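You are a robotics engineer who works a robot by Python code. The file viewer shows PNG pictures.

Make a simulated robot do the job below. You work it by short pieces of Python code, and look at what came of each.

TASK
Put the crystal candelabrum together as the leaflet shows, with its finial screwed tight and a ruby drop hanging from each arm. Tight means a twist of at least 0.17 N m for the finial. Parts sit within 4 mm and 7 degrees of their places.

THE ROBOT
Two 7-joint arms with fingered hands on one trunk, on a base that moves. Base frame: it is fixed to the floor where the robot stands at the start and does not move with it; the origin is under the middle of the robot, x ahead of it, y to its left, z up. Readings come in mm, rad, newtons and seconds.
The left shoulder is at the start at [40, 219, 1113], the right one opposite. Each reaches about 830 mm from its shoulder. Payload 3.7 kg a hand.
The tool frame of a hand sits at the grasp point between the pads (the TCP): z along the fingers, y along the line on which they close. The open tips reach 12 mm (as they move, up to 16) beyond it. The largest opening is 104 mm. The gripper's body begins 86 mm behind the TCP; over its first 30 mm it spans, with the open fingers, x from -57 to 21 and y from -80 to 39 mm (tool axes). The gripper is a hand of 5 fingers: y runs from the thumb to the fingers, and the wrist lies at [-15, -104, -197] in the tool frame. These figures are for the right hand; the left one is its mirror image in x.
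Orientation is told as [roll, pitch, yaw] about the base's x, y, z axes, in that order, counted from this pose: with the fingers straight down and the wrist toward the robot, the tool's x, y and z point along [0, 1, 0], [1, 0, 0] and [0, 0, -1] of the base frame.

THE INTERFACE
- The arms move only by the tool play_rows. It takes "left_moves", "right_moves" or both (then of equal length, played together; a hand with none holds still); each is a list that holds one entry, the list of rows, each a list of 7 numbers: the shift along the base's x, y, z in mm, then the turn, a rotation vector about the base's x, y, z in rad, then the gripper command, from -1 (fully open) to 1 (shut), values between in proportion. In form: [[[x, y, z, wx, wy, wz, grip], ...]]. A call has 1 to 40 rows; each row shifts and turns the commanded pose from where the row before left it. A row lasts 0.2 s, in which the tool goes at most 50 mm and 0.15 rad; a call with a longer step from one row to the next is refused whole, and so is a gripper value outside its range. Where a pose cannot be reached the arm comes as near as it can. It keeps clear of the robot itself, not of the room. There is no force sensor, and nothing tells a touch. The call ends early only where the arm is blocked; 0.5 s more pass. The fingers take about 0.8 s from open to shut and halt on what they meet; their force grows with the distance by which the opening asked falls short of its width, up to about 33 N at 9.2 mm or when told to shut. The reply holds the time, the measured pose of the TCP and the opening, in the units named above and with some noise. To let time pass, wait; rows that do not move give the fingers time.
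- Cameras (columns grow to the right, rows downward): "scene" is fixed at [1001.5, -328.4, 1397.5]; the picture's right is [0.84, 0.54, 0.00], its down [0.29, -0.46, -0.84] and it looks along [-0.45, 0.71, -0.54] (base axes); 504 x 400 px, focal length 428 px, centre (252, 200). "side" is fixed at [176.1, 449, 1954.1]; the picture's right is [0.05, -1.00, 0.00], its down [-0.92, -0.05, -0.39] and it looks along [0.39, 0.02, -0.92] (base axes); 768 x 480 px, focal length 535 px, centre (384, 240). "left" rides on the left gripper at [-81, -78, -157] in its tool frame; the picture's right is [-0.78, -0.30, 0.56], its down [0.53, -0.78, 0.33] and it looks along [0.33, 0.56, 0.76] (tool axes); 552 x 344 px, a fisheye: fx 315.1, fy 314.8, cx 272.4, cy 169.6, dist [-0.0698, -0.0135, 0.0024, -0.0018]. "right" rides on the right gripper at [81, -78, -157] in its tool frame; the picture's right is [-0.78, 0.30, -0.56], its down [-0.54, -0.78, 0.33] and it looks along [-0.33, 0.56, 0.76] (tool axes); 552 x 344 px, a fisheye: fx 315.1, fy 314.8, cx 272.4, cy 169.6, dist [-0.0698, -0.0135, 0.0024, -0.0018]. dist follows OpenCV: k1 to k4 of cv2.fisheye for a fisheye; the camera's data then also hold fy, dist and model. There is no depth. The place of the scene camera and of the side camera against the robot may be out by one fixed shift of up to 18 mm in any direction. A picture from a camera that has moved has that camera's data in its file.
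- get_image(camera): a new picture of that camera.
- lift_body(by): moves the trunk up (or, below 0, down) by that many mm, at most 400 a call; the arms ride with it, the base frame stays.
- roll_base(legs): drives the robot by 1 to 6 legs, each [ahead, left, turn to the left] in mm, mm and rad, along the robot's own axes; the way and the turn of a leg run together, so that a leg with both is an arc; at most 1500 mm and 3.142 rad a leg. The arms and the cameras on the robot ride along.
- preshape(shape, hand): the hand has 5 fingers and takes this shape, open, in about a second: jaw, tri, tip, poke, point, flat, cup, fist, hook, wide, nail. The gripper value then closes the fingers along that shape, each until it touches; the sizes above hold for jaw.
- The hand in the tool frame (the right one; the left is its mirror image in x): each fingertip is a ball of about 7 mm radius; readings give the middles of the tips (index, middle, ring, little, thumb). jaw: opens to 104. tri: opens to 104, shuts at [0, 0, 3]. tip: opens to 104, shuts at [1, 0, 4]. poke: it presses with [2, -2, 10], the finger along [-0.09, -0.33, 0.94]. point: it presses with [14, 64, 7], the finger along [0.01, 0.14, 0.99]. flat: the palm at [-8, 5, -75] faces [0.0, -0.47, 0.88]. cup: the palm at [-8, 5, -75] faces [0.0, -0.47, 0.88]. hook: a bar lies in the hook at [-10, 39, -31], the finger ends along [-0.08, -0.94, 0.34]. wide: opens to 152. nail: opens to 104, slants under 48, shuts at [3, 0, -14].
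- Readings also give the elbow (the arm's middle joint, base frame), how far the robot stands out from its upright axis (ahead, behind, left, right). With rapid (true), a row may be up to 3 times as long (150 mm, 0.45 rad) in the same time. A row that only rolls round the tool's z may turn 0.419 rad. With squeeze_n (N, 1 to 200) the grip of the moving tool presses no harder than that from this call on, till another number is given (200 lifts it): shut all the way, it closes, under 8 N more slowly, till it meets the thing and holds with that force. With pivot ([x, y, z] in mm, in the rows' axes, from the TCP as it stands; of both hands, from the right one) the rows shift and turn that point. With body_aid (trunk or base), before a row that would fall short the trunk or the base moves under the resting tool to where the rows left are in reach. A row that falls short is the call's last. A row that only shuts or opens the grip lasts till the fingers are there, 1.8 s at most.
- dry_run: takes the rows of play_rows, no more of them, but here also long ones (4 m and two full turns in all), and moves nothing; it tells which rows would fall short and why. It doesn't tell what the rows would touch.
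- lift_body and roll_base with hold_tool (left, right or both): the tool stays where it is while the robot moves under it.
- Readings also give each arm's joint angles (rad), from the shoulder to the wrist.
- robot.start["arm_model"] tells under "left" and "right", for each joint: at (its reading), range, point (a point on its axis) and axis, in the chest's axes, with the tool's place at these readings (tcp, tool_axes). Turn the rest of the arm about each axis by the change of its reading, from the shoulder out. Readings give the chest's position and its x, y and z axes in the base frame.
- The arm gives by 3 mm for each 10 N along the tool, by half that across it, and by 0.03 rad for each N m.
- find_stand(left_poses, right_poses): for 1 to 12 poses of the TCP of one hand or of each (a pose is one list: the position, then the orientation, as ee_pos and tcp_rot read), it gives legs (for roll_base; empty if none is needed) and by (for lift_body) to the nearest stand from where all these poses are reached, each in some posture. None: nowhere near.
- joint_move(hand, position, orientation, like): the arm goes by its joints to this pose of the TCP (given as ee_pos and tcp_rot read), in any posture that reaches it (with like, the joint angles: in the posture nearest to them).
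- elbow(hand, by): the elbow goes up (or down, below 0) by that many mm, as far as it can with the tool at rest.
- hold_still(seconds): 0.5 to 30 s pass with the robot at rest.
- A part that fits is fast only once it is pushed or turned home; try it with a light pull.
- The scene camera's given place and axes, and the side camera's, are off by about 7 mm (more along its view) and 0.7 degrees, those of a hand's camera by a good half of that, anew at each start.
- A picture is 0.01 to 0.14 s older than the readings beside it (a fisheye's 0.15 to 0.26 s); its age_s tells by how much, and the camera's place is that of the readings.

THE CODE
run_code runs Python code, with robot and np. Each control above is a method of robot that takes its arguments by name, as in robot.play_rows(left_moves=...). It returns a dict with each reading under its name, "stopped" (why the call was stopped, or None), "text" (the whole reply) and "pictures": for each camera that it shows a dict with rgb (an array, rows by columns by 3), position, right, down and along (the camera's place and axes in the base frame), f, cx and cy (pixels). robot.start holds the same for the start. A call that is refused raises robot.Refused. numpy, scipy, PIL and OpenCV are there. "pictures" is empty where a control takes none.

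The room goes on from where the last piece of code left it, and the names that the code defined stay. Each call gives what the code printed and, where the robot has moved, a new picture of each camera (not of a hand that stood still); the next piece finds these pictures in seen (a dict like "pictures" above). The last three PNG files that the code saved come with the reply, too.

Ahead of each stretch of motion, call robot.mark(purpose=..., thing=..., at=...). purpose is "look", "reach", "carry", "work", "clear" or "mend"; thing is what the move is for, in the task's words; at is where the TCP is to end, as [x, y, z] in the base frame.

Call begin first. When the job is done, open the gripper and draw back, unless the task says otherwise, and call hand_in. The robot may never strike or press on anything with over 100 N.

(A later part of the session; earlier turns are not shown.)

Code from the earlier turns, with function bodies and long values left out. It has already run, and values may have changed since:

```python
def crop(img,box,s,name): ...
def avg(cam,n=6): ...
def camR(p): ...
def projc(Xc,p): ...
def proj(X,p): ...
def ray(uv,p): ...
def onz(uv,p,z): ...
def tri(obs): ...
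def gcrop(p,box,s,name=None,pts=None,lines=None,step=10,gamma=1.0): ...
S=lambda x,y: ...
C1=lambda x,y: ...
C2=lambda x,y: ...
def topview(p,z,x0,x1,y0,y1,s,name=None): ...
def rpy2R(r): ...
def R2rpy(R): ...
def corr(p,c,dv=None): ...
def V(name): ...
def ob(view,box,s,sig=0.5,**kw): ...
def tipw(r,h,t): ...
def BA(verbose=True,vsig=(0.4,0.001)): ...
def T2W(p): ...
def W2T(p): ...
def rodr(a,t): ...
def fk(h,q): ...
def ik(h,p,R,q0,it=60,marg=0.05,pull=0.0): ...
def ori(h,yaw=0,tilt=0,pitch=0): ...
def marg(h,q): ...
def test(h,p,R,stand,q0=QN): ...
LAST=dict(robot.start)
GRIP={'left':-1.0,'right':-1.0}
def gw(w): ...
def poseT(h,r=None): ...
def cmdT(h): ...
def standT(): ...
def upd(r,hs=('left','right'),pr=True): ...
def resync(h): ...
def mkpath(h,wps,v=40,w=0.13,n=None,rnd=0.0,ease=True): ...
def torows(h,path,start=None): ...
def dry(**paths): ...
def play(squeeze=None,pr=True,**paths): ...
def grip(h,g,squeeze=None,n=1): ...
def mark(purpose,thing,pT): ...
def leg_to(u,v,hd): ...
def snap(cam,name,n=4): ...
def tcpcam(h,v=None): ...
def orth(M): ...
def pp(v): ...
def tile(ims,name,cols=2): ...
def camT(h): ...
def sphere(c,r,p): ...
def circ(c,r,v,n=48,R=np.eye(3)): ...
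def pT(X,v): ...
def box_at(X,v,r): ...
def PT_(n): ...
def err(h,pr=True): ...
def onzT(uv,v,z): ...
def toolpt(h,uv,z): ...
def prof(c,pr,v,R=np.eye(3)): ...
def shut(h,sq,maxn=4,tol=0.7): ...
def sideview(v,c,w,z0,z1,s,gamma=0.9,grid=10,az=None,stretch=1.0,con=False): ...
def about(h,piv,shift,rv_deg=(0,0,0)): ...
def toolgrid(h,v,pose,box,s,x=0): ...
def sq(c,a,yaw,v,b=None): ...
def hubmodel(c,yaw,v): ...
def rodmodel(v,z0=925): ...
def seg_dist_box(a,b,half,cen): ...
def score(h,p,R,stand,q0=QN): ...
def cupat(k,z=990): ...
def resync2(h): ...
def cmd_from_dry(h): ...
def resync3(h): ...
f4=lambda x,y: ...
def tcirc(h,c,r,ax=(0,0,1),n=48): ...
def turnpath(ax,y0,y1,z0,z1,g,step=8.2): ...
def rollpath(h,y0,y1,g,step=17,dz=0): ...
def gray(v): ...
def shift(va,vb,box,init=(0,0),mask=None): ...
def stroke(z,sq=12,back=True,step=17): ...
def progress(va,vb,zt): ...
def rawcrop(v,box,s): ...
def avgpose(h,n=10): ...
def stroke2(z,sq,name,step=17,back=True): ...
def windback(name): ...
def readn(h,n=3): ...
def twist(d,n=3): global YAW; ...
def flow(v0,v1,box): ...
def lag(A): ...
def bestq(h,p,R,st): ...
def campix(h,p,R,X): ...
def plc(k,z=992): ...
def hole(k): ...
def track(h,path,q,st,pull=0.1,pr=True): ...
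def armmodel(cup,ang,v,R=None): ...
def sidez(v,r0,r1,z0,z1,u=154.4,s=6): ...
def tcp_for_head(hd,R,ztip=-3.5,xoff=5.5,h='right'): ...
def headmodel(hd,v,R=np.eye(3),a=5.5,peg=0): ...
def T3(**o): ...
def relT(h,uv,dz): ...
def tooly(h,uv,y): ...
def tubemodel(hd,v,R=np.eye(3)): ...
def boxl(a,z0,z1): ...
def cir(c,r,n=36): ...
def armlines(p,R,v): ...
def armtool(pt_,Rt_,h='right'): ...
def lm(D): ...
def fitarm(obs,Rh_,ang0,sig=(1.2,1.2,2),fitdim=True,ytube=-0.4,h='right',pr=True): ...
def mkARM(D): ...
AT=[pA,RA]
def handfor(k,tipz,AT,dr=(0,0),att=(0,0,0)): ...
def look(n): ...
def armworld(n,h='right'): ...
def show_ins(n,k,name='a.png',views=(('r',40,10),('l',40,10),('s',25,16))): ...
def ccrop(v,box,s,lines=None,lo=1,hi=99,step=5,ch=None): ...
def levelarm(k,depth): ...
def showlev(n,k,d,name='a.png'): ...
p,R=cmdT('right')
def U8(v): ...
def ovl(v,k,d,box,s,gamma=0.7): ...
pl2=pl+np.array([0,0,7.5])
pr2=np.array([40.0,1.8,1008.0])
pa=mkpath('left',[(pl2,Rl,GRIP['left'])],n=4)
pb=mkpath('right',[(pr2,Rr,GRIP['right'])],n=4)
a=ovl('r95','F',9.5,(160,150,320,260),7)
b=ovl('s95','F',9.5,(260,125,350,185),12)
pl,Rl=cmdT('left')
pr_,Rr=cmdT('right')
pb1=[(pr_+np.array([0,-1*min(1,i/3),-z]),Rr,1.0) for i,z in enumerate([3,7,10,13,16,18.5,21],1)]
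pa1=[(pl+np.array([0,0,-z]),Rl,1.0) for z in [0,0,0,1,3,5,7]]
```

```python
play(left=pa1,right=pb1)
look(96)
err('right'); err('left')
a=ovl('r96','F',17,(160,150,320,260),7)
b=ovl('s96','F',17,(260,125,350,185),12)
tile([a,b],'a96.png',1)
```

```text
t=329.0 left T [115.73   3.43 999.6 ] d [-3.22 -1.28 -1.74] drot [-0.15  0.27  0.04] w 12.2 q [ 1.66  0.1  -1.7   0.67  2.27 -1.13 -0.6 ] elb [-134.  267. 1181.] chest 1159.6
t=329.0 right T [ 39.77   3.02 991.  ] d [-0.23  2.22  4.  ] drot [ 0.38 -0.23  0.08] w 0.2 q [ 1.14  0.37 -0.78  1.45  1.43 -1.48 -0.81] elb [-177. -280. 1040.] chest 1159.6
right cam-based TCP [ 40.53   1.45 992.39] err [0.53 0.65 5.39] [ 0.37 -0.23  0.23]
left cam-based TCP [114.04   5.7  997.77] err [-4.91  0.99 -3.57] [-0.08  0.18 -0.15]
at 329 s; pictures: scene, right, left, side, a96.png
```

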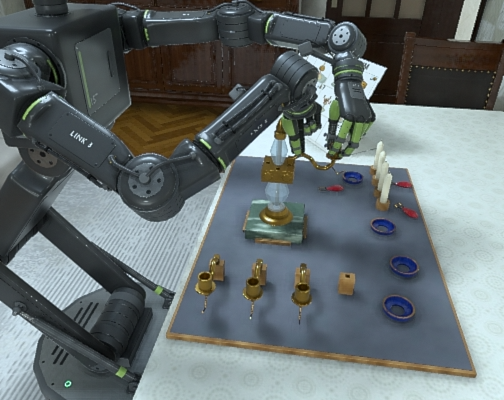

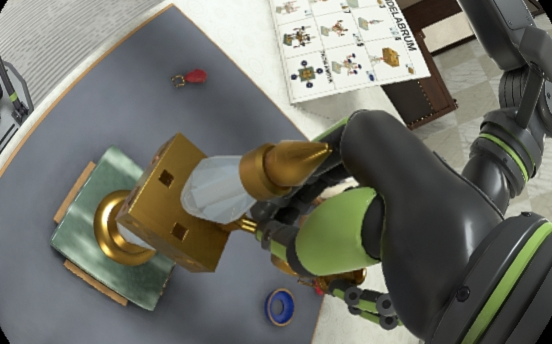

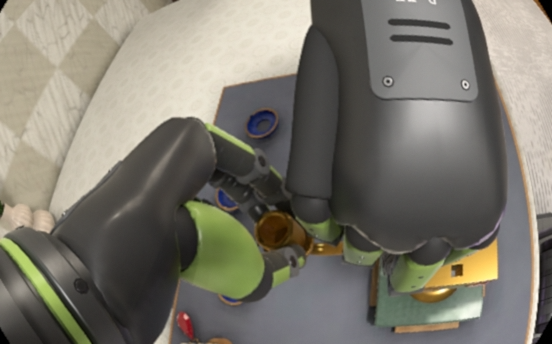

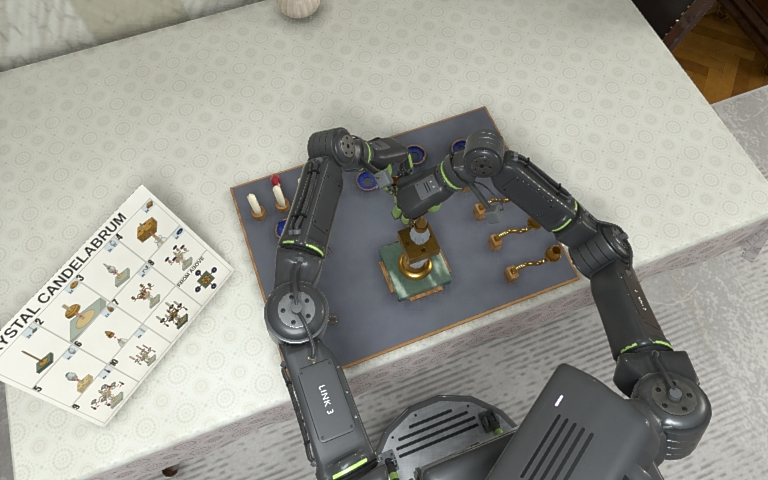

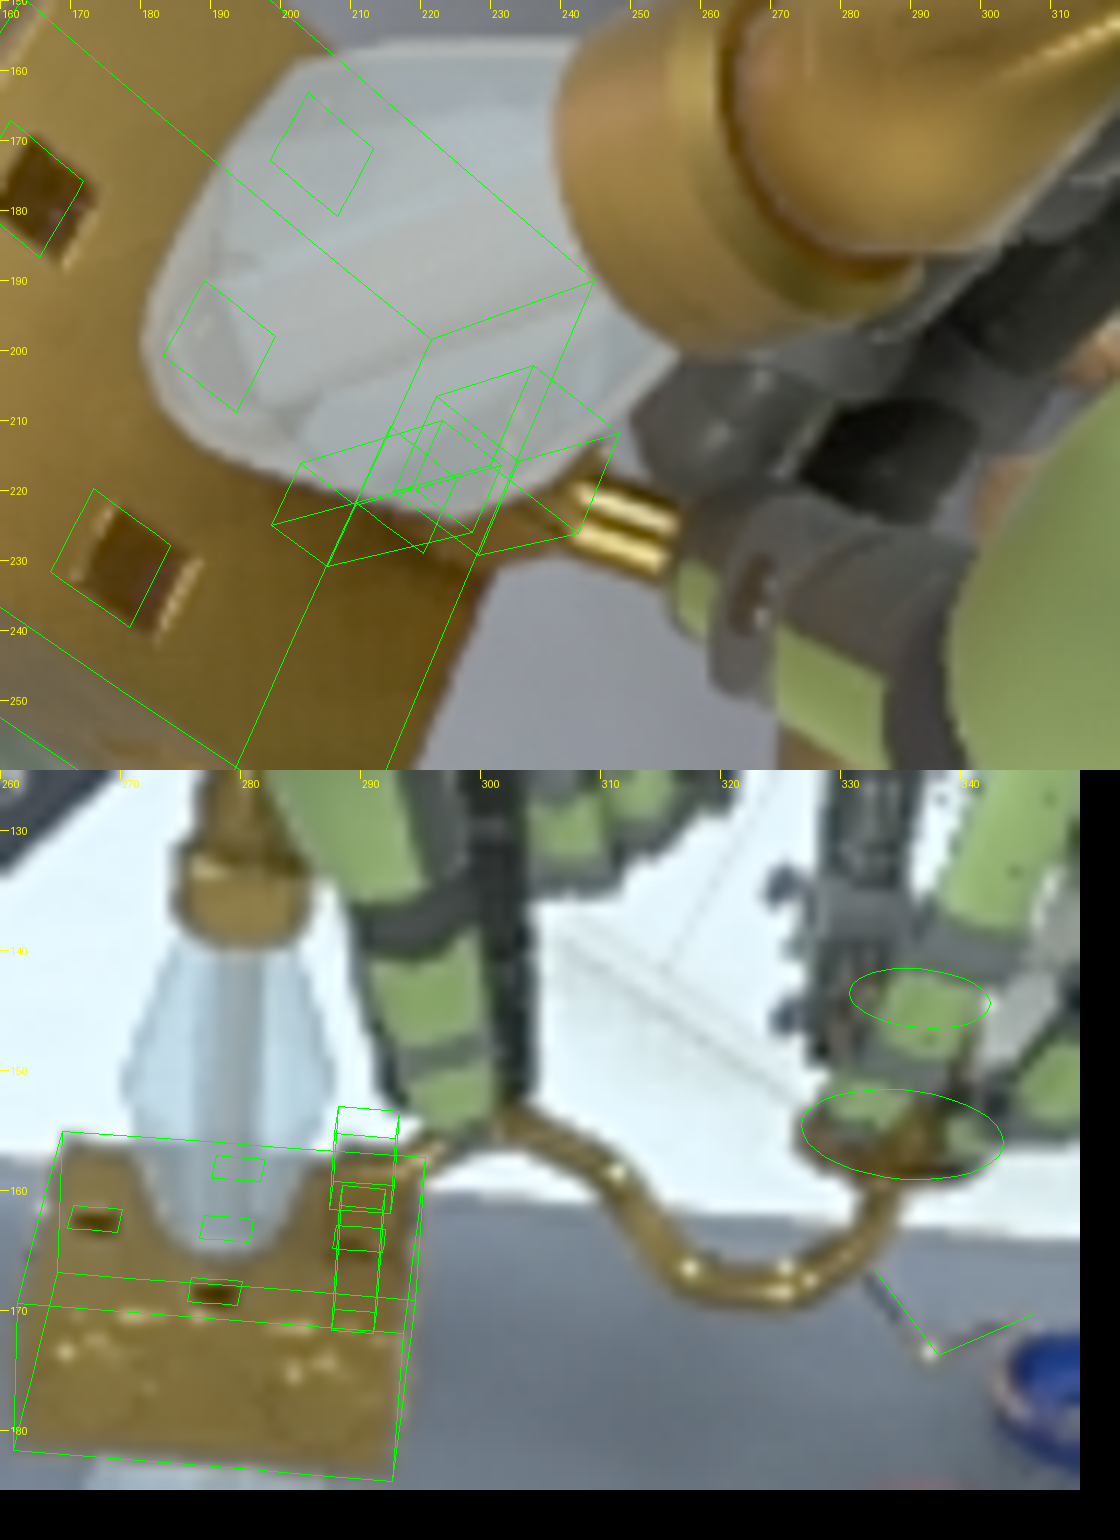

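```python
pl,Rl=cmdT('left'); pr_,Rr=cmdT('right')
mark('work','arm: press it home next to its head',pr_+np.array([0,0,-8]))
pb1=[(pr_+np.array([0,0,-z]),Rr,1.0) for z in [1,3,5,6.5,8]]
pa1=[(pl+np.array([-0.3*i/5,0,-z]),Rl,1.0) for i,z in enumerate([2.5,5,7,8.3,8.9],1)]
play(left=pa1,right=pb1)
look(97)
err('right'); err('left')
a=ovl('r97','F',25.4,(160,150,320,260),7)
b=ovl('s97','F',25.4,(260,125,350,185),12)
tile([a,b],'a97.png',1)
```

```text
t=330.5 left T [115.34   3.06 996.3 ] d [-3.31 -1.65  3.86] drot [-0.46 -0.14  0.1 ] w 12.6 q [ 1.65  0.1  -1.69  0.67  2.26 -1.12 -0.61] elb [-135.  267. 1177.] chest 1160.1
t=330.5 right T [ 40.1    2.54 989.7 ] d [ 0.1   1.74 10.7 ] drot [ 0.63 -0.79 -0.01] w 0.7 q [ 1.13  0.37 -0.78  1.45  1.42 -1.47 -0.82] elb [-172. -283. 1041.] chest 1160.1
right cam-based TCP [ 41.03   2.37 989.29] err [ 1.03  1.57 10.29] [ 0.63 -0.82  0.01]
left cam-based TCP [114.82   3.35 994.19] err [-3.83 -1.37  1.75] [-0.5  -0.24 -0.03]
at 330 s; pictures: scene, side, a97.png
```

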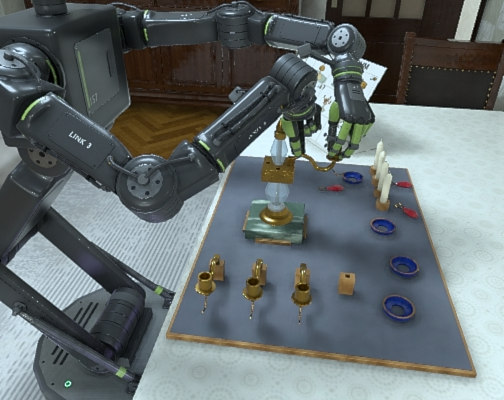

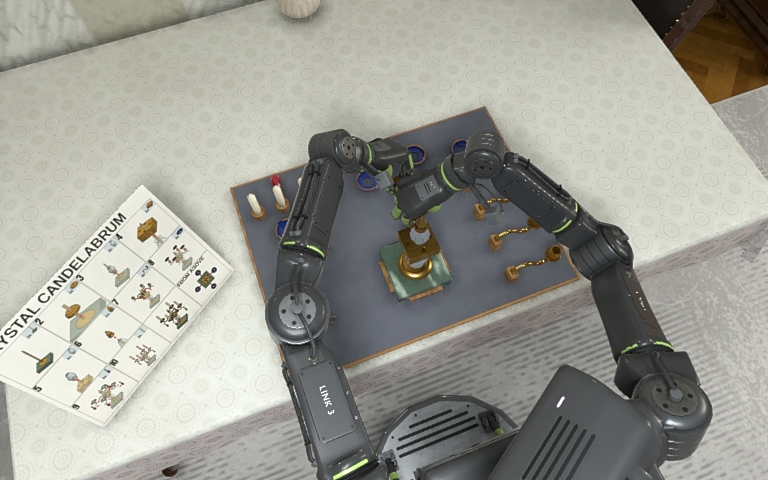

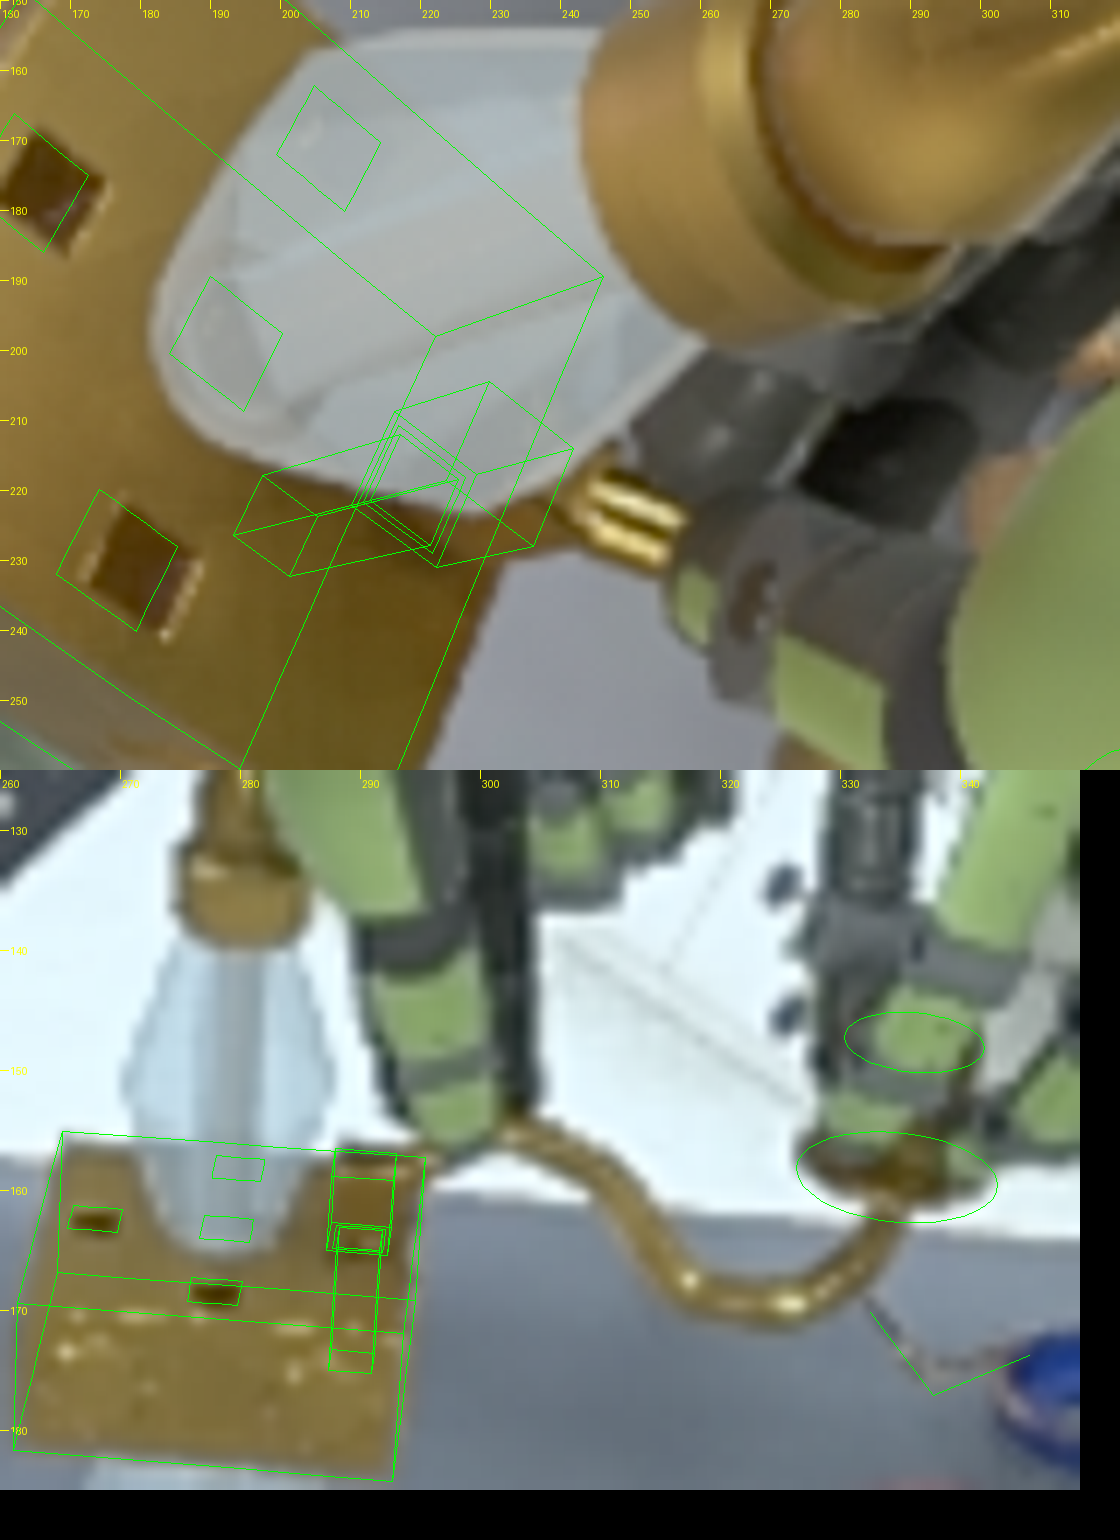

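```python
pl,Rl=cmdT('left'); pr_,Rr=cmdT('right')
mark('work','arm: light pull to check the fit',pl+np.array([-1,0,7]))
pb=mkpath('right',[(pr_+np.array([0,0,34]),Rr,1.0)],n=5)
pa=mkpath('left',[(pl+np.array([-1,0,7]),Rl,1.0)],n=5)
play(left=pa,right=pb)
look(98)
err('right'); err('left')
a=ovl('r98','F',25.4,(160,150,320,260),7)
b=ovl('s98','F',25.4,(260,125,350,185),12)
tile([a,b],'a98.png',1)
```

```text
t=332.0 left T [112.34   4.66 999.8 ] d [-5.31 -0.05  0.36] drot [ 0.    0.34 -0.36] w 13.1 q [ 1.66  0.1  -1.69  0.69  2.26 -1.13 -0.59] elb [-137.  272. 1178.] chest 1160.5
t=332.0 right T [  40.33    0.89 1013.  ] d [0.33 0.09 0.  ] drot [-0.03 -0.07 -0.14] w 0.0 q [ 1.19  0.36 -0.76  1.44  1.44 -1.51 -0.79] elb [-169. -278. 1053.] chest 1160.5
right cam-based TCP [  41.22    1.04 1013.49] err [1.22 0.24 0.49] [-0.01 -0.17  0.02]
left cam-based TCP [110.68   3.12 998.46] err [-6.97 -1.59 -0.98] [-0.11  0.36 -0.51]
at 332 s; pictures: scene, right, side, a98.png
```

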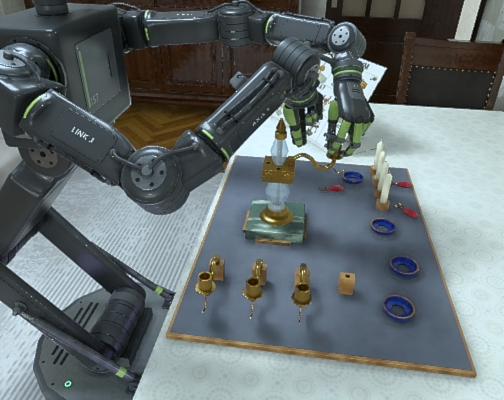

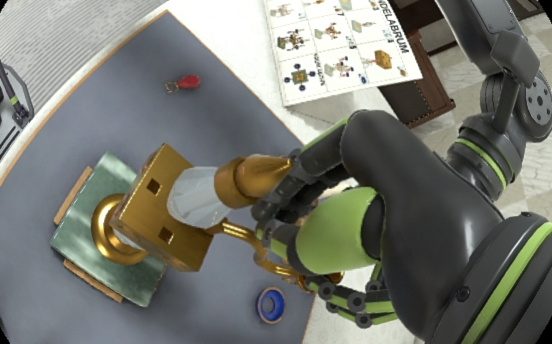

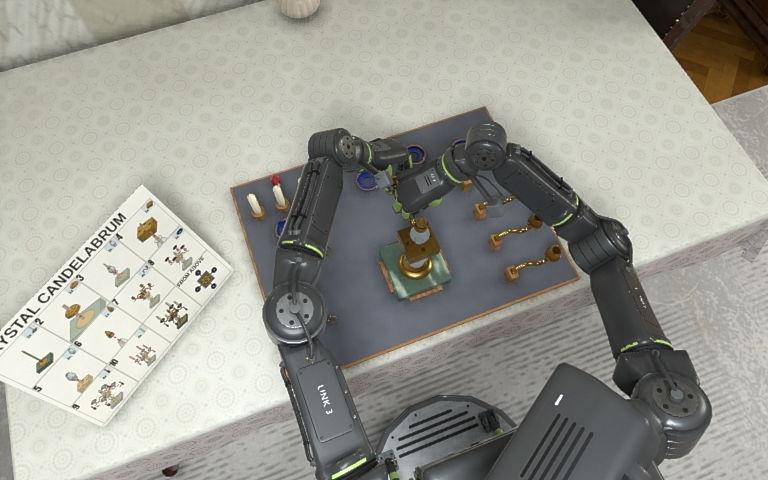

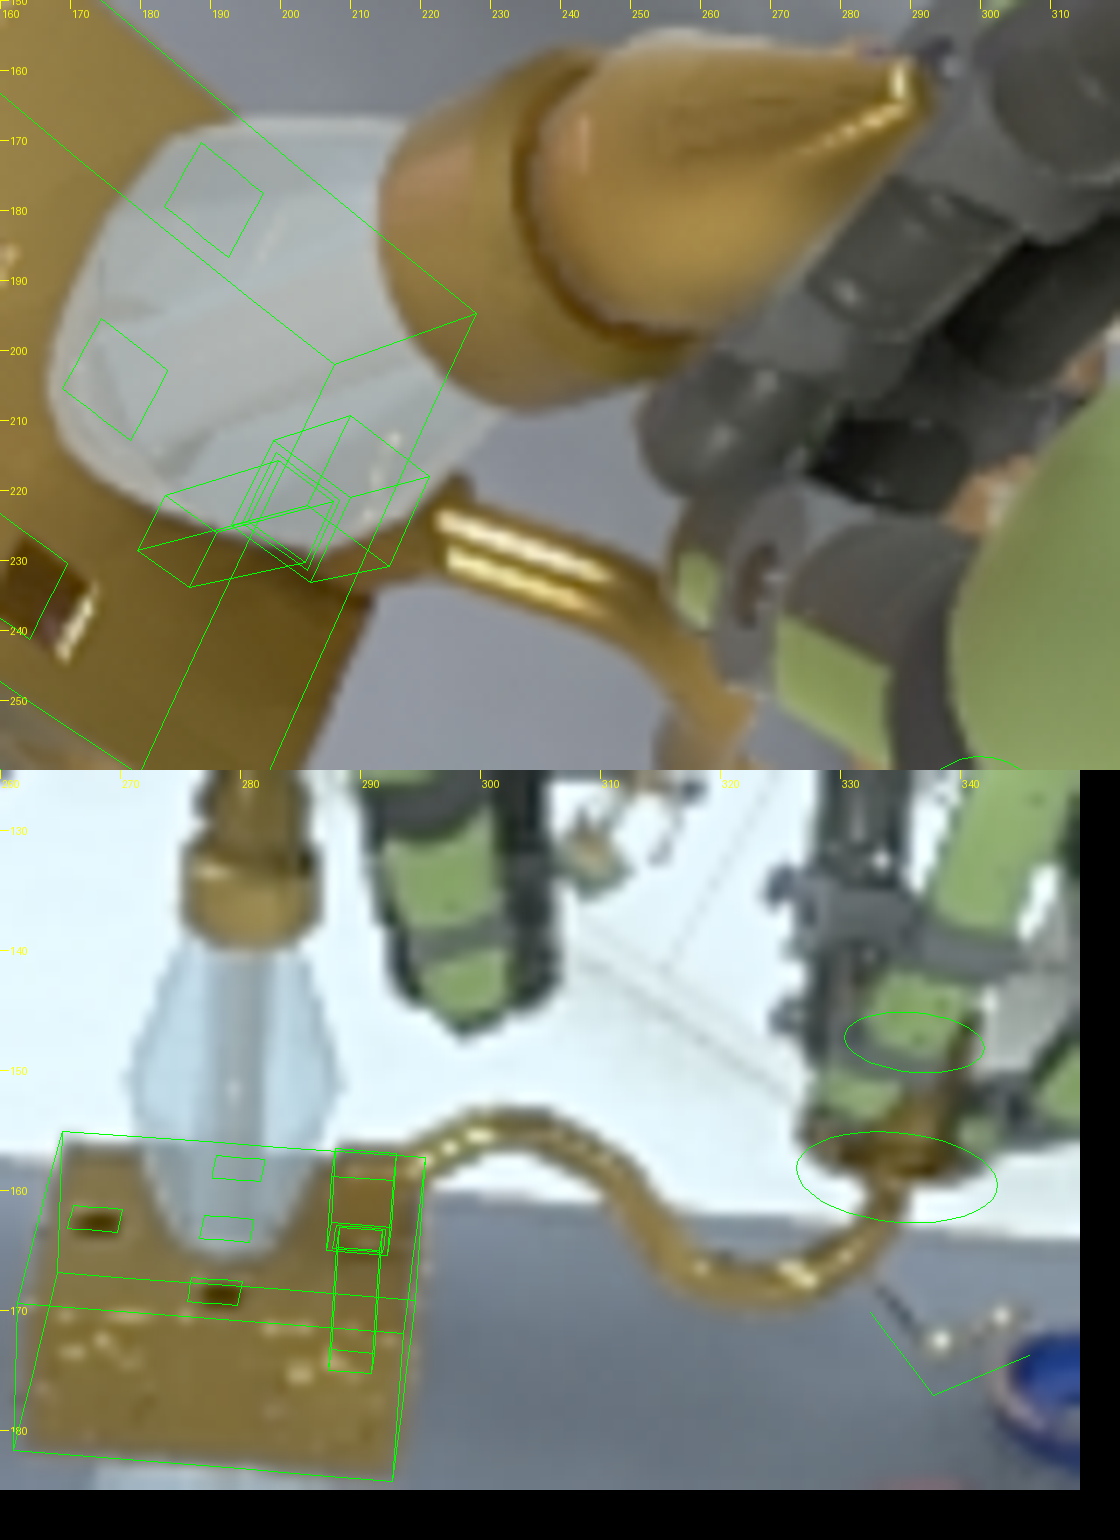

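```python
print(standT(), LAST['chest'] if 'chest' in LAST else [k for k in LAST.keys()])
for k in 'RFLN':
    print(k, handfor(k,955.5,AT))
print(score('right',np.array([70,-214,851.3]),ori('right',0,-6),(-493,38.5,0,1160)))
print(test('right',np.array([70,-214,851.3]),ori('right',0,-6),(-493,38.5,0,1160)))
print(AT)
```

```text
(np.float64(-491.21384641253803), np.float64(38.36505040527875), np.float64(1160.5), np.float64(-0.07740636840076916)) ['stopped', 'text', 'time', 'left_ee_pos', 'left_tcp_rot', 'left_grip_width', 'left_shape', 'left_fingertips', 'left_joint angles', 'left_elbow', 'right_ee_pos', 'right_tcp_rot', 'right_grip_width', 'right_shape', 'right_fingertips', 'right_joint angles', 'right_elbow', 'trunk travel left (down, up)', 'robot x, y, heading', 'stands out', 'chest position', 'chest axes', 'arm_model', "left joints allow a turn about the tool's z of", "right joints allow a turn about the tool's z of"]
R (array([   0.81,  -39.31, 1955.61]), array([[-0.03,  1.  ,  0.06],
       [ 0.99,  0.04, -0.17],
       [-0.17,  0.05, -0.98]]))
F (array([  42.31,    0.81, 1955.61]), array([[-0.99, -0.04,  0.17],
       [-0.03,  1.  ,  0.06],
       [-0.17,  0.05, -0.98]]))
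L (array([   2.19,   42.31, 1955.61]), array([[ 0.03, -1.  , -0.06],
       [-0.99, -0.04,  0.17],
       [-0.17,  0.05, -0.98]]))
N (array([ -39.31,    2.19, 1955.61]), array([[ 0.99,  0.04, -0.17],
       [ 0.03, -1.  , -0.06],
       [-0.17,  0.05, -0.98]]))
(np.float64(-4.312317403727185), array([ 0.14,  2.55,  1.6 ,  0.54, -0.09, -1.36, -0.46]))
(array([ 0.24,  2.52,  1.22,  0.59,  0.24, -1.51, -0.34]), np.float64(365.4242601911732), np.float64(0.9247630312624957), array([[-335.16,   51.39,   -7.8 ],
       [-267.7 ,   39.55,   -7.96],
       [-215.94,   11.54,   66.73],
       [-109.29,  -47.28,  253.57],
       [ -86.48,  -61.65,  345.55],
       [ -76.  ,  -73.83,  543.96],
       [ -22.22,  -85.64,  543.99]]))
[array([17.25,  1.17,  1.41]), array([[-0.03,  0.99, -0.17],
       [ 1.  ,  0.04,  0.05],
       [ 0.06, -0.17, -0.98]])]
at 332 s; pictures: none, as the robot has not moved
```

```python
print(score('right',np.array([70,-214,851.3]),ori('right',0,-6),(-493,38.5,1160,0)))
print(test('right',np.array([70,-214,851.3]),ori('right',0,-6),(-493,38.5,1160,0))[:3])
import time
t0=time.time()
P={'a1':(np.array([-98,-214,851.3]),ori('right',0,-6)),'a2':(np.array([-13,-214,851.3]),ori('right',0,-6)),'a3':(np.array([70,-214,851.3]),ori('right',0,-6))}
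for k in 'RLN': P[k]=handfor(k,0,AT)
for st in [(-493,38.5,1160,0),(-400,38,1160,0),(-400,200,1160,0),(-400,300,1160,0),(-400,300,1160,-20),(-425,480,1160,-30),(-400,400,1160,-15)]:
    print(st,{k:round(float(score('right',p,R,st)[0]),2) for k,(p,R) in P.items()})
print(time.time()-t0)
print(LAST['stands out'], LAST['trunk travel left (down, up)'])
am=robot.start['arm_model']['right']
print([j['range'] for j in am['joints']] if 'joints' in am else am.keys())
```

```text
(np.float64(0.6140769885386184), array([ 0.76,  0.68, -0.73,  1.71,  0.52, -1.39,  0.61]))
(array([ 0.74,  0.67, -0.7 ,  1.71,  0.51, -1.4 ,  0.59]), np.float64(0.025227402710900917), np.float64(0.0001048071221566127))
(-493, 38.5, 1160, 0) {'a1': 0.16, 'a2': 0.46, 'a3': 0.61, 'R': 0.24, 'L': -0.06, 'N': -1.42}
(-400, 38, 1160, 0) {'a1': -0.4, 'a2': 0.13, 'a3': 0.43, 'R': 0.24, 'L': 0.04, 'N': -1.5}
(-400, 200, 1160, 0) {'a1': 0.13, 'a2': 0.35, 'a3': 0.62, 'R': 0.07, 'L': 0.02, 'N': 0.12}
(-400, 300, 1160, 0) {'a1': 0.43, 'a2': 0.62, 'a3': 0.87, 'R': 0.15, 'L': 0.02, 'N': 0.02}
(-400, 300, 1160, -20) {'a1': 0.6, 'a2': 0.86, 'a3': 0.88, 'R': 0.43, 'L': -0.87, 'N': -0.67}
(-425, 480, 1160, -30) {'a1': 0.82, 'a2': -0.09, 'a3': -0.67, 'R': 0.68, 'L': -0.97, 'N': 0.03}
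(-400, 400, 1160, -15) {'a1': 0.91, 'a2': 0.98, 'a3': 0.94, 'R': 0.53, 'L': 0.02, 'N': 0.04}
0.8032662868499756
[689.0, 350.0, 301.0, 396.0] [-389.0, 83.0]
dict_keys(['at', 'range', 'point', 'axis', 'slides', 'tcp', 'tool_axes'])
at 332 s; pictures: none, as the robot has not moved
```

```python
print(np.array(am['range']).T)
def sc_all(st,keys,pitch=0):
    out={}
    for k in keys:
        p,R=P[k]
        if pitch:
            from scipy.spatial.transform import Rotation as Rot
            R=R@Rot.from_euler('x',pitch,degrees=True).as_matrix()
        out[k]=score('right',p,R,st)
    return out
for st in [(-400,200,1160,0),(-380,220,1160,0),(-400,250,1160,0),(-400,200,1230,0),(-400,250,1230,0),(-400,200,1100,0),(-360,200,1200,0),(-360,250,1230,0)]:
    o=sc_all(st,['a1','a2','R','L','N'])
    print(st)
    for k,(s,q) in o.items(): print('   ',k,round(float(s),2),q)
```

```text
[[-1.15 -0.4  -2.57  0.03 -2.86 -2.01 -3.  ]
 [ 2.97  2.57  2.57  2.51  2.86  2.01  3.  ]]
(-400, 200, 1160, 0)
    a1 0.13 [-0.64  0.75  0.66  2.38  0.8  -1.29  0.16]
    a2 0.35 [-0.44  1.2   0.29  2.16  0.8  -1.08  0.51]
    R 0.07 [ 1.14  1.05 -0.9   2.44  0.91 -1.79  1.03]
    L 0.02 [ 1.61  0.59 -1.5   1.46  2.25 -1.99 -2.19]
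    N 0.12 [ 2.13  0.45 -2.08  2.    1.91 -1.89  2.82]
(-380, 220, 1160, 0)
    a1 0.15 [-0.67  0.66  0.77  2.37  0.87 -1.3   0.01]
    a2 0.34 [-0.5   1.03  0.46  2.17  0.83 -1.16  0.3 ]
    R -0.02 [ 1.31  1.22 -1.09  2.49  1.   -1.65  1.07]
    L 0.02 [ 1.59  0.68 -1.47  1.57  2.26 -1.99 -2.16]
    N 0.12 [ 2.15  0.52 -2.09  2.1   1.9  -1.89  2.85]
(-400, 250, 1160, 0)
    a1 0.27 [-0.61  0.72  0.77  2.24  0.91 -1.29 -0.05]
    a2 0.47 [-0.42  1.05  0.44  2.04  0.9  -1.13  0.2 ]
    R 0.1 [ 0.93  1.22 -0.68  2.42  0.96 -1.65  0.87]
    L 0.02 [ 1.7   0.7  -1.65  1.47  2.28 -1.99 -2.33]
    N 0.07 [ 2.12  0.62 -2.09  2.06  1.8  -1.94  2.74]
(-400, 200, 1230, 0)
    a1 0.26 [-0.74  0.79  0.46  2.25  0.63 -1.    0.24]
    a2 0.46 [-0.33  1.38 -0.16  2.05  0.59 -0.78  0.82]
    R 0.07 [ 0.74  1.   -0.77  2.44  0.62 -1.72  0.95]
    L 0.04 [ 1.4   0.59 -1.4   1.46  2.07 -1.96 -2.22]
    N -0.66 [ 0.2  -0.38 -0.28  2.16 -1.41 -1.99  0.78]
(-400, 250, 1230, 0)
    a1 0.39 [-0.7   0.72  0.6   2.12  0.81 -1.02 -0.02]
    a2 0.58 [-0.54  1.26  0.17  1.93  0.78 -0.75  0.47]
    R 0.09 [ 0.57  1.18 -0.58  2.42  0.71 -1.54  0.87]
    L 0.02 [ 1.43  0.7  -1.45  1.48  2.07 -1.99 -2.33]
    N -0.45 [ 0.32 -0.38 -0.09  2.15 -1.42 -1.99  0.63]
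(-400, 200, 1100, 0)
    a1 0.07 [-0.57  0.84  0.8   2.44  0.95 -1.47  0.21]
    a2 0.3 [-0.36  1.2   0.43  2.22  0.94 -1.27  0.45]
    R 0.13 [ 1.51  1.07 -1.07  2.38  1.15 -1.79  1.06]
    L 0.02 [ 1.85  0.57 -1.69  1.41  2.45 -1.99 -2.23]
    N 0.08 [ 2.3   0.44 -2.09  1.95  2.03 -1.93  2.71]
(-360, 200, 1200, 0)
    a1 0.13 [-0.77  0.57  0.67  2.39  0.75 -1.16  0.01]
    a2 0.3 [-0.59  0.98  0.38  2.21  0.69 -1.07  0.37]
    R -0.21 [ 1.29  1.14 -1.23  2.49  0.92 -1.65  1.16]
    L 0.06 [ 1.41  0.66 -1.35  1.67  2.16 -1.95 -2.07]
    N -0.78 [ 0.12 -0.38 -0.4   2.32 -1.55 -1.99  0.68]
(-360, 250, 1230, 0)
    a1 0.32 [-0.77  0.57  0.71  2.19  0.85 -1.05 -0.17]
    a2 0.48 [-0.62  0.94  0.43  2.03  0.79 -0.93  0.18]
    R -0.15 [ 0.71  1.34 -0.77  2.49  0.8  -1.45  0.98]
    L 0.05 [ 1.36  0.79 -1.38  1.67  2.09 -1.96 -2.21]
    N -0.47 [ 0.19 -0.38 -0.17  2.3  -1.47 -1.99  0.6 ]
at 332 s; pictures: none, as the robot has not moved
```

```python
pl,Rl=cmdT('left')
mark('clear','arm',pl+np.array([-3,0,38]))
g=gw(46)
pa=[(pl+np.array([-1.5,0,-1]),Rl,gw(30)),(pl+np.array([-3,0,-1]),Rl,g),(pl+np.array([-3,0,2]),Rl,g),(pl+np.array([-3,0,12]),Rl,g),(pl+np.array([-3,0,26]),Rl,g),(pl+np.array([-3,0,38]),Rl,g)]
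play(left=pa)
look(99)
err('right'); err('left')
a=ovl('r99','F',25.4,(160,150,320,260),7)
b=ovl('s99','F',25.4,(260,125,350,185),12)
tile([a,b],'a99.png',1)
```

```text
t=334.4 left T [ 113.26    5.23 1036.6 ] d [-1.39  0.51 -0.84] drot [-0.08  0.11  0.04] w 46.7 q [ 1.72  0.1  -1.66  0.67  2.25 -1.19 -0.56] elb [-139.  271. 1199.] chest 1160.8
right cam-based TCP [  41.72    1.25 1013.18] err [1.72 0.45 0.18] [-0.01 -0.16  0.02]
left cam-based TCP [ 113.63    5.87 1036.55] err [-1.02  1.15 -0.89] [-0.11  0.06 -0.15]
at 334 s; pictures: scene, left, side, a99.png
```

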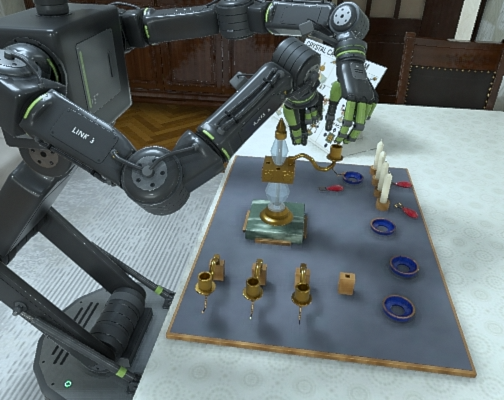

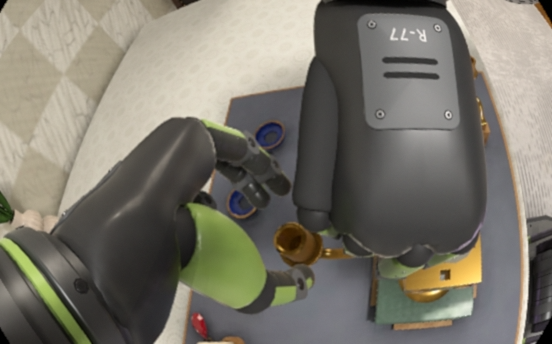

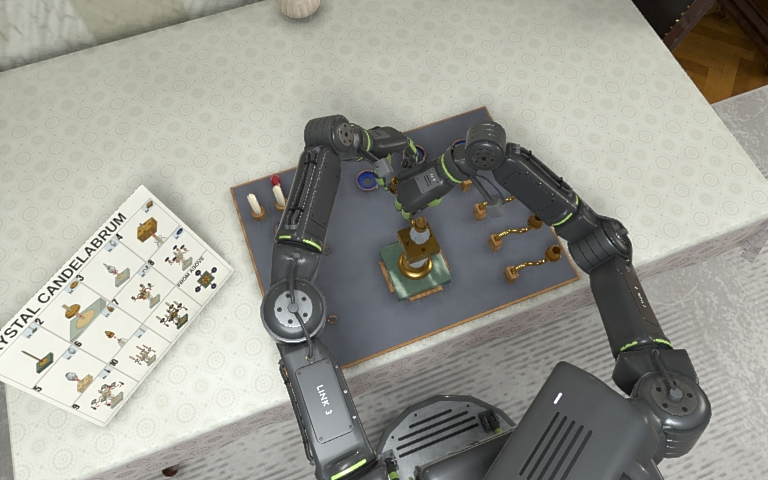

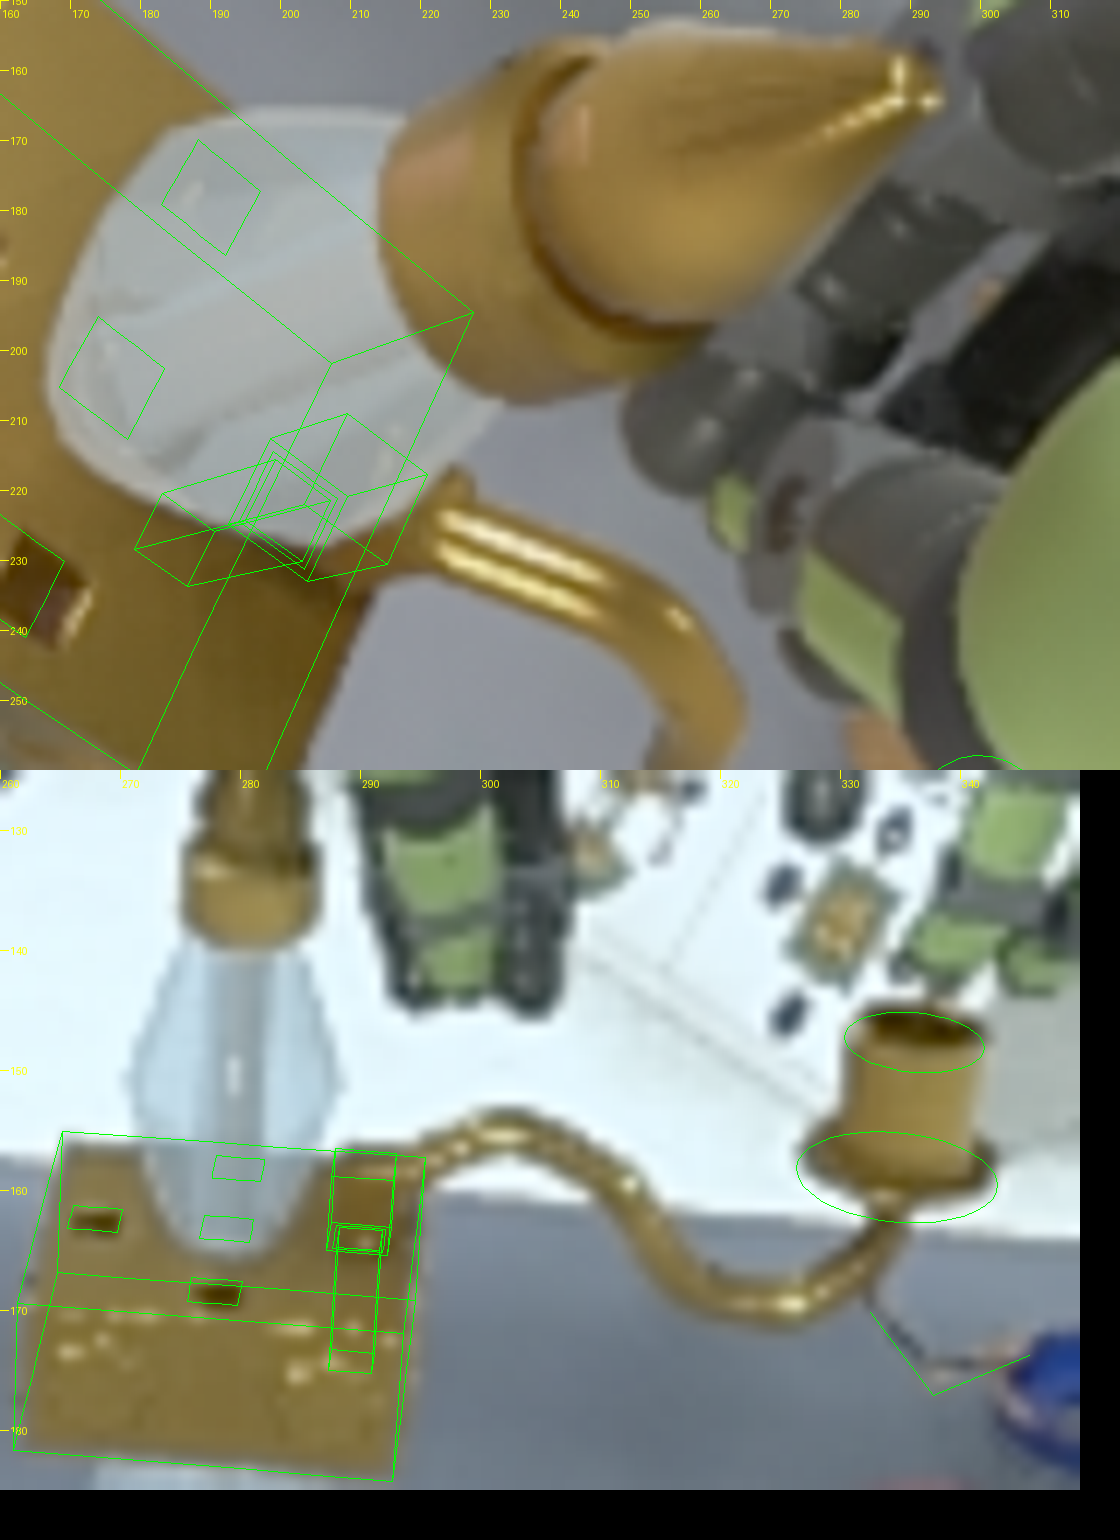

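```python
pr_,Rr=cmdT('right'); pl,Rl=cmdT('left')
g=gw(32)
pre=np.array([70.0,-214,888.0])
mark('reach','arm',pre)
wr=[(np.array([52,-45,1028.]),ori('right',84,-9,2),g),(np.array([70,-170,985.]),ori('right',25,-6),g),(pre,ori('right',0,-6),g)]
wl=[(np.array([105,60,1062.]),ori('left',-60,10),gw(46)),(np.array([-90,235,1075.]),ori('left',-25,0),gw(46))]
pb=mkpath('right',wr,v=30,w=0.12,rnd=30)
pa=mkpath('left',wl,n=len(pb),rnd=30)
print(len(pb))
print(dry(left=pa,right=pb))
```

```text
16
every row is in reach
left fingertips at the last pose, as now bent (base frame): [[469.0, 575.0, 1070.0], [470.0, 593.0, 1070.0], [433.0, 609.0, 1129.0], [431.0, 620.0, 1136.0], [407.0, 584.0, 1071.0]]
right fingertips at the last pose, as now bent (base frame): [[774.0, 252.0, 883.0], [771.0, 231.0, 890.0], [777.0, 225.0, 956.0], [780.0, 213.0, 963.0], [776.0, 245.0, 889.0]]
at 334 s; pictures: scene, side
```

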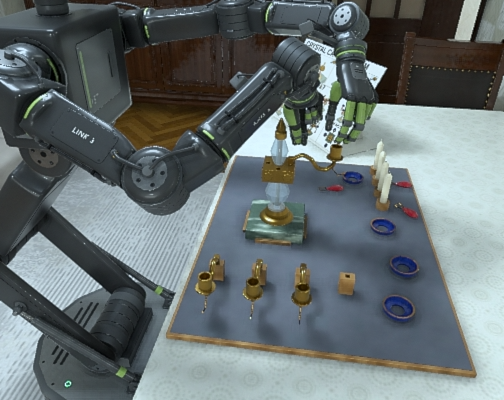

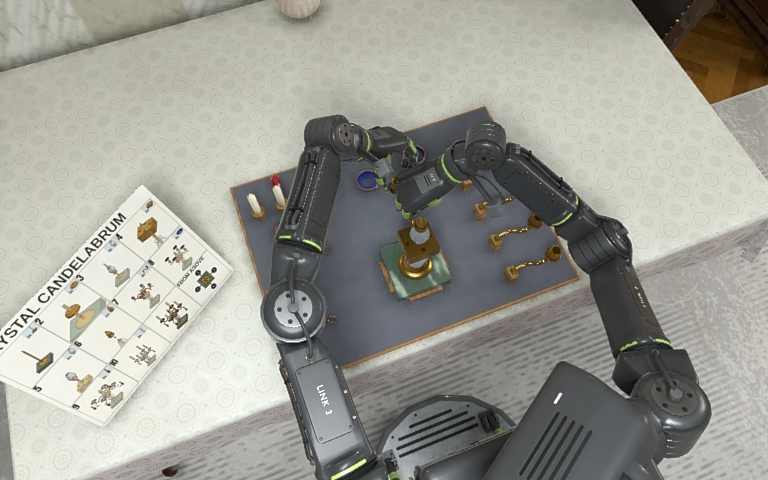

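```python
play(left=pa,right=pb)
look(100)
err('right')
def standarm(u,v=-195,z=848.5): 
    p,R=levelarm('R',0); return np.array([u,v,z]),R
p,R=standarm(70)
a=gcrop(V('r100'),(170,170,350,300),8,lines=armlines(p,R,'r100'),gamma=0.7)
a.save('a100.png')
```

```text
Traceback (most recent call last):
  File "code160", line 1, in <module>
    play(left=pa,right=pb)
    ~~~~^^^^^^^^^^^^^^^^^^
  File "code10", line 64, in play
    r=robot.play_rows(**kw)
Refused: row 1 steps farther than a row can; nothing moved
at 334 s; pictures: scene, side
```

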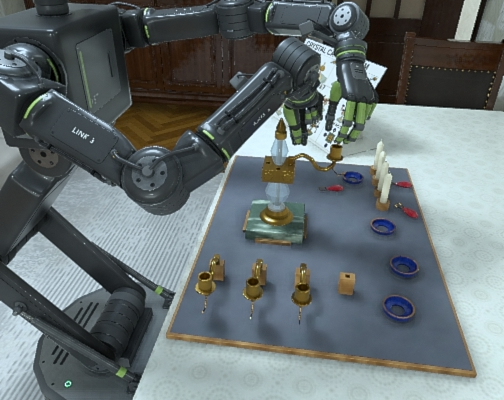

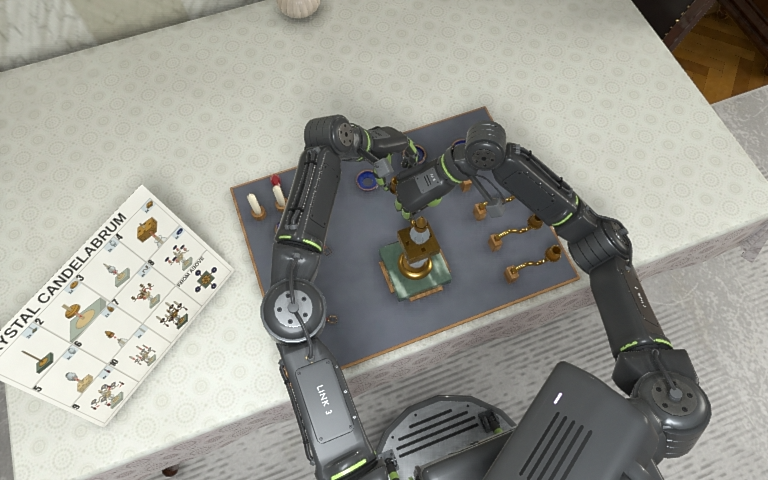

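```python
print(cmdT('left')[0],cmdT('right')[0], GRIP)
from scipy.spatial.transform import Rotation as Rot
for nm,pth,(p0,R0) in (('L',pa,(pl,Rl)),('R',pb,(pr_,Rr))):
    pp,RR=p0,R0
    for p,R,g_ in pth:
        print(nm,np.round(p,1),round(float(np.linalg.norm(p-pp)),1),round(float(np.linalg.norm(Rot.from_matrix(R@RR.T).as_rotvec())),3),round(g_,2))
        pp,RR=p,R
import dis
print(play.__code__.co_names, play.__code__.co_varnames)
```

```text
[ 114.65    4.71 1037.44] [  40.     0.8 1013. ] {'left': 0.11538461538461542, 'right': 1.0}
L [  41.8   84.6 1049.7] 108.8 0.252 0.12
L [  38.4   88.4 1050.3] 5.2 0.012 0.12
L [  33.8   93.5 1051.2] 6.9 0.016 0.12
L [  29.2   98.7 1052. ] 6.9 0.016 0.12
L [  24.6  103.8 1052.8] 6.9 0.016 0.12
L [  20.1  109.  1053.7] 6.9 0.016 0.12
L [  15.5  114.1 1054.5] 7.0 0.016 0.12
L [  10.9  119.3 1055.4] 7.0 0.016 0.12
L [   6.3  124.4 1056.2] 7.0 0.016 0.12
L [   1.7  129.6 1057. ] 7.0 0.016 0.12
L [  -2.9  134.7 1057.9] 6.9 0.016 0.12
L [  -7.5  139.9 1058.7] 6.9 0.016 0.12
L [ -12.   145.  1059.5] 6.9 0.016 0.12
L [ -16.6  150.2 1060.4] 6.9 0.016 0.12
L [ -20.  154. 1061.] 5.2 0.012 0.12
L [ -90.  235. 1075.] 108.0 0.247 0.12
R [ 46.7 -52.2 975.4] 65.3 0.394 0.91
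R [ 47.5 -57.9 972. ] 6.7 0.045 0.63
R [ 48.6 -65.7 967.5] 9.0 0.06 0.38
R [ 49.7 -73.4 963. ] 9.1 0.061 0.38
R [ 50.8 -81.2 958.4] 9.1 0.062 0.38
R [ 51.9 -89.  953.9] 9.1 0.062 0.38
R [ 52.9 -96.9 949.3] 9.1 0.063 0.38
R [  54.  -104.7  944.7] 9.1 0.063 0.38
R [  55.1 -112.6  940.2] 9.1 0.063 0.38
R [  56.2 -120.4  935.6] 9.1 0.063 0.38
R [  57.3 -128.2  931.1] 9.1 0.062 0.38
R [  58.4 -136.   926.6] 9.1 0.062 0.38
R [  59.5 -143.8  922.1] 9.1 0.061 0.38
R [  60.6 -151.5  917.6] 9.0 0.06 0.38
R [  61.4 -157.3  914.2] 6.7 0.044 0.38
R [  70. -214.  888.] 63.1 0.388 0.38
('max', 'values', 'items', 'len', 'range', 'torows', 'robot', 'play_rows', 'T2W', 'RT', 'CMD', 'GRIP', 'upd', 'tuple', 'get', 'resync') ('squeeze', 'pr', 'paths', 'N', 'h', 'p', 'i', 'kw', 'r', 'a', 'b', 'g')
at 334 s; pictures: none, as the robot has not moved
```

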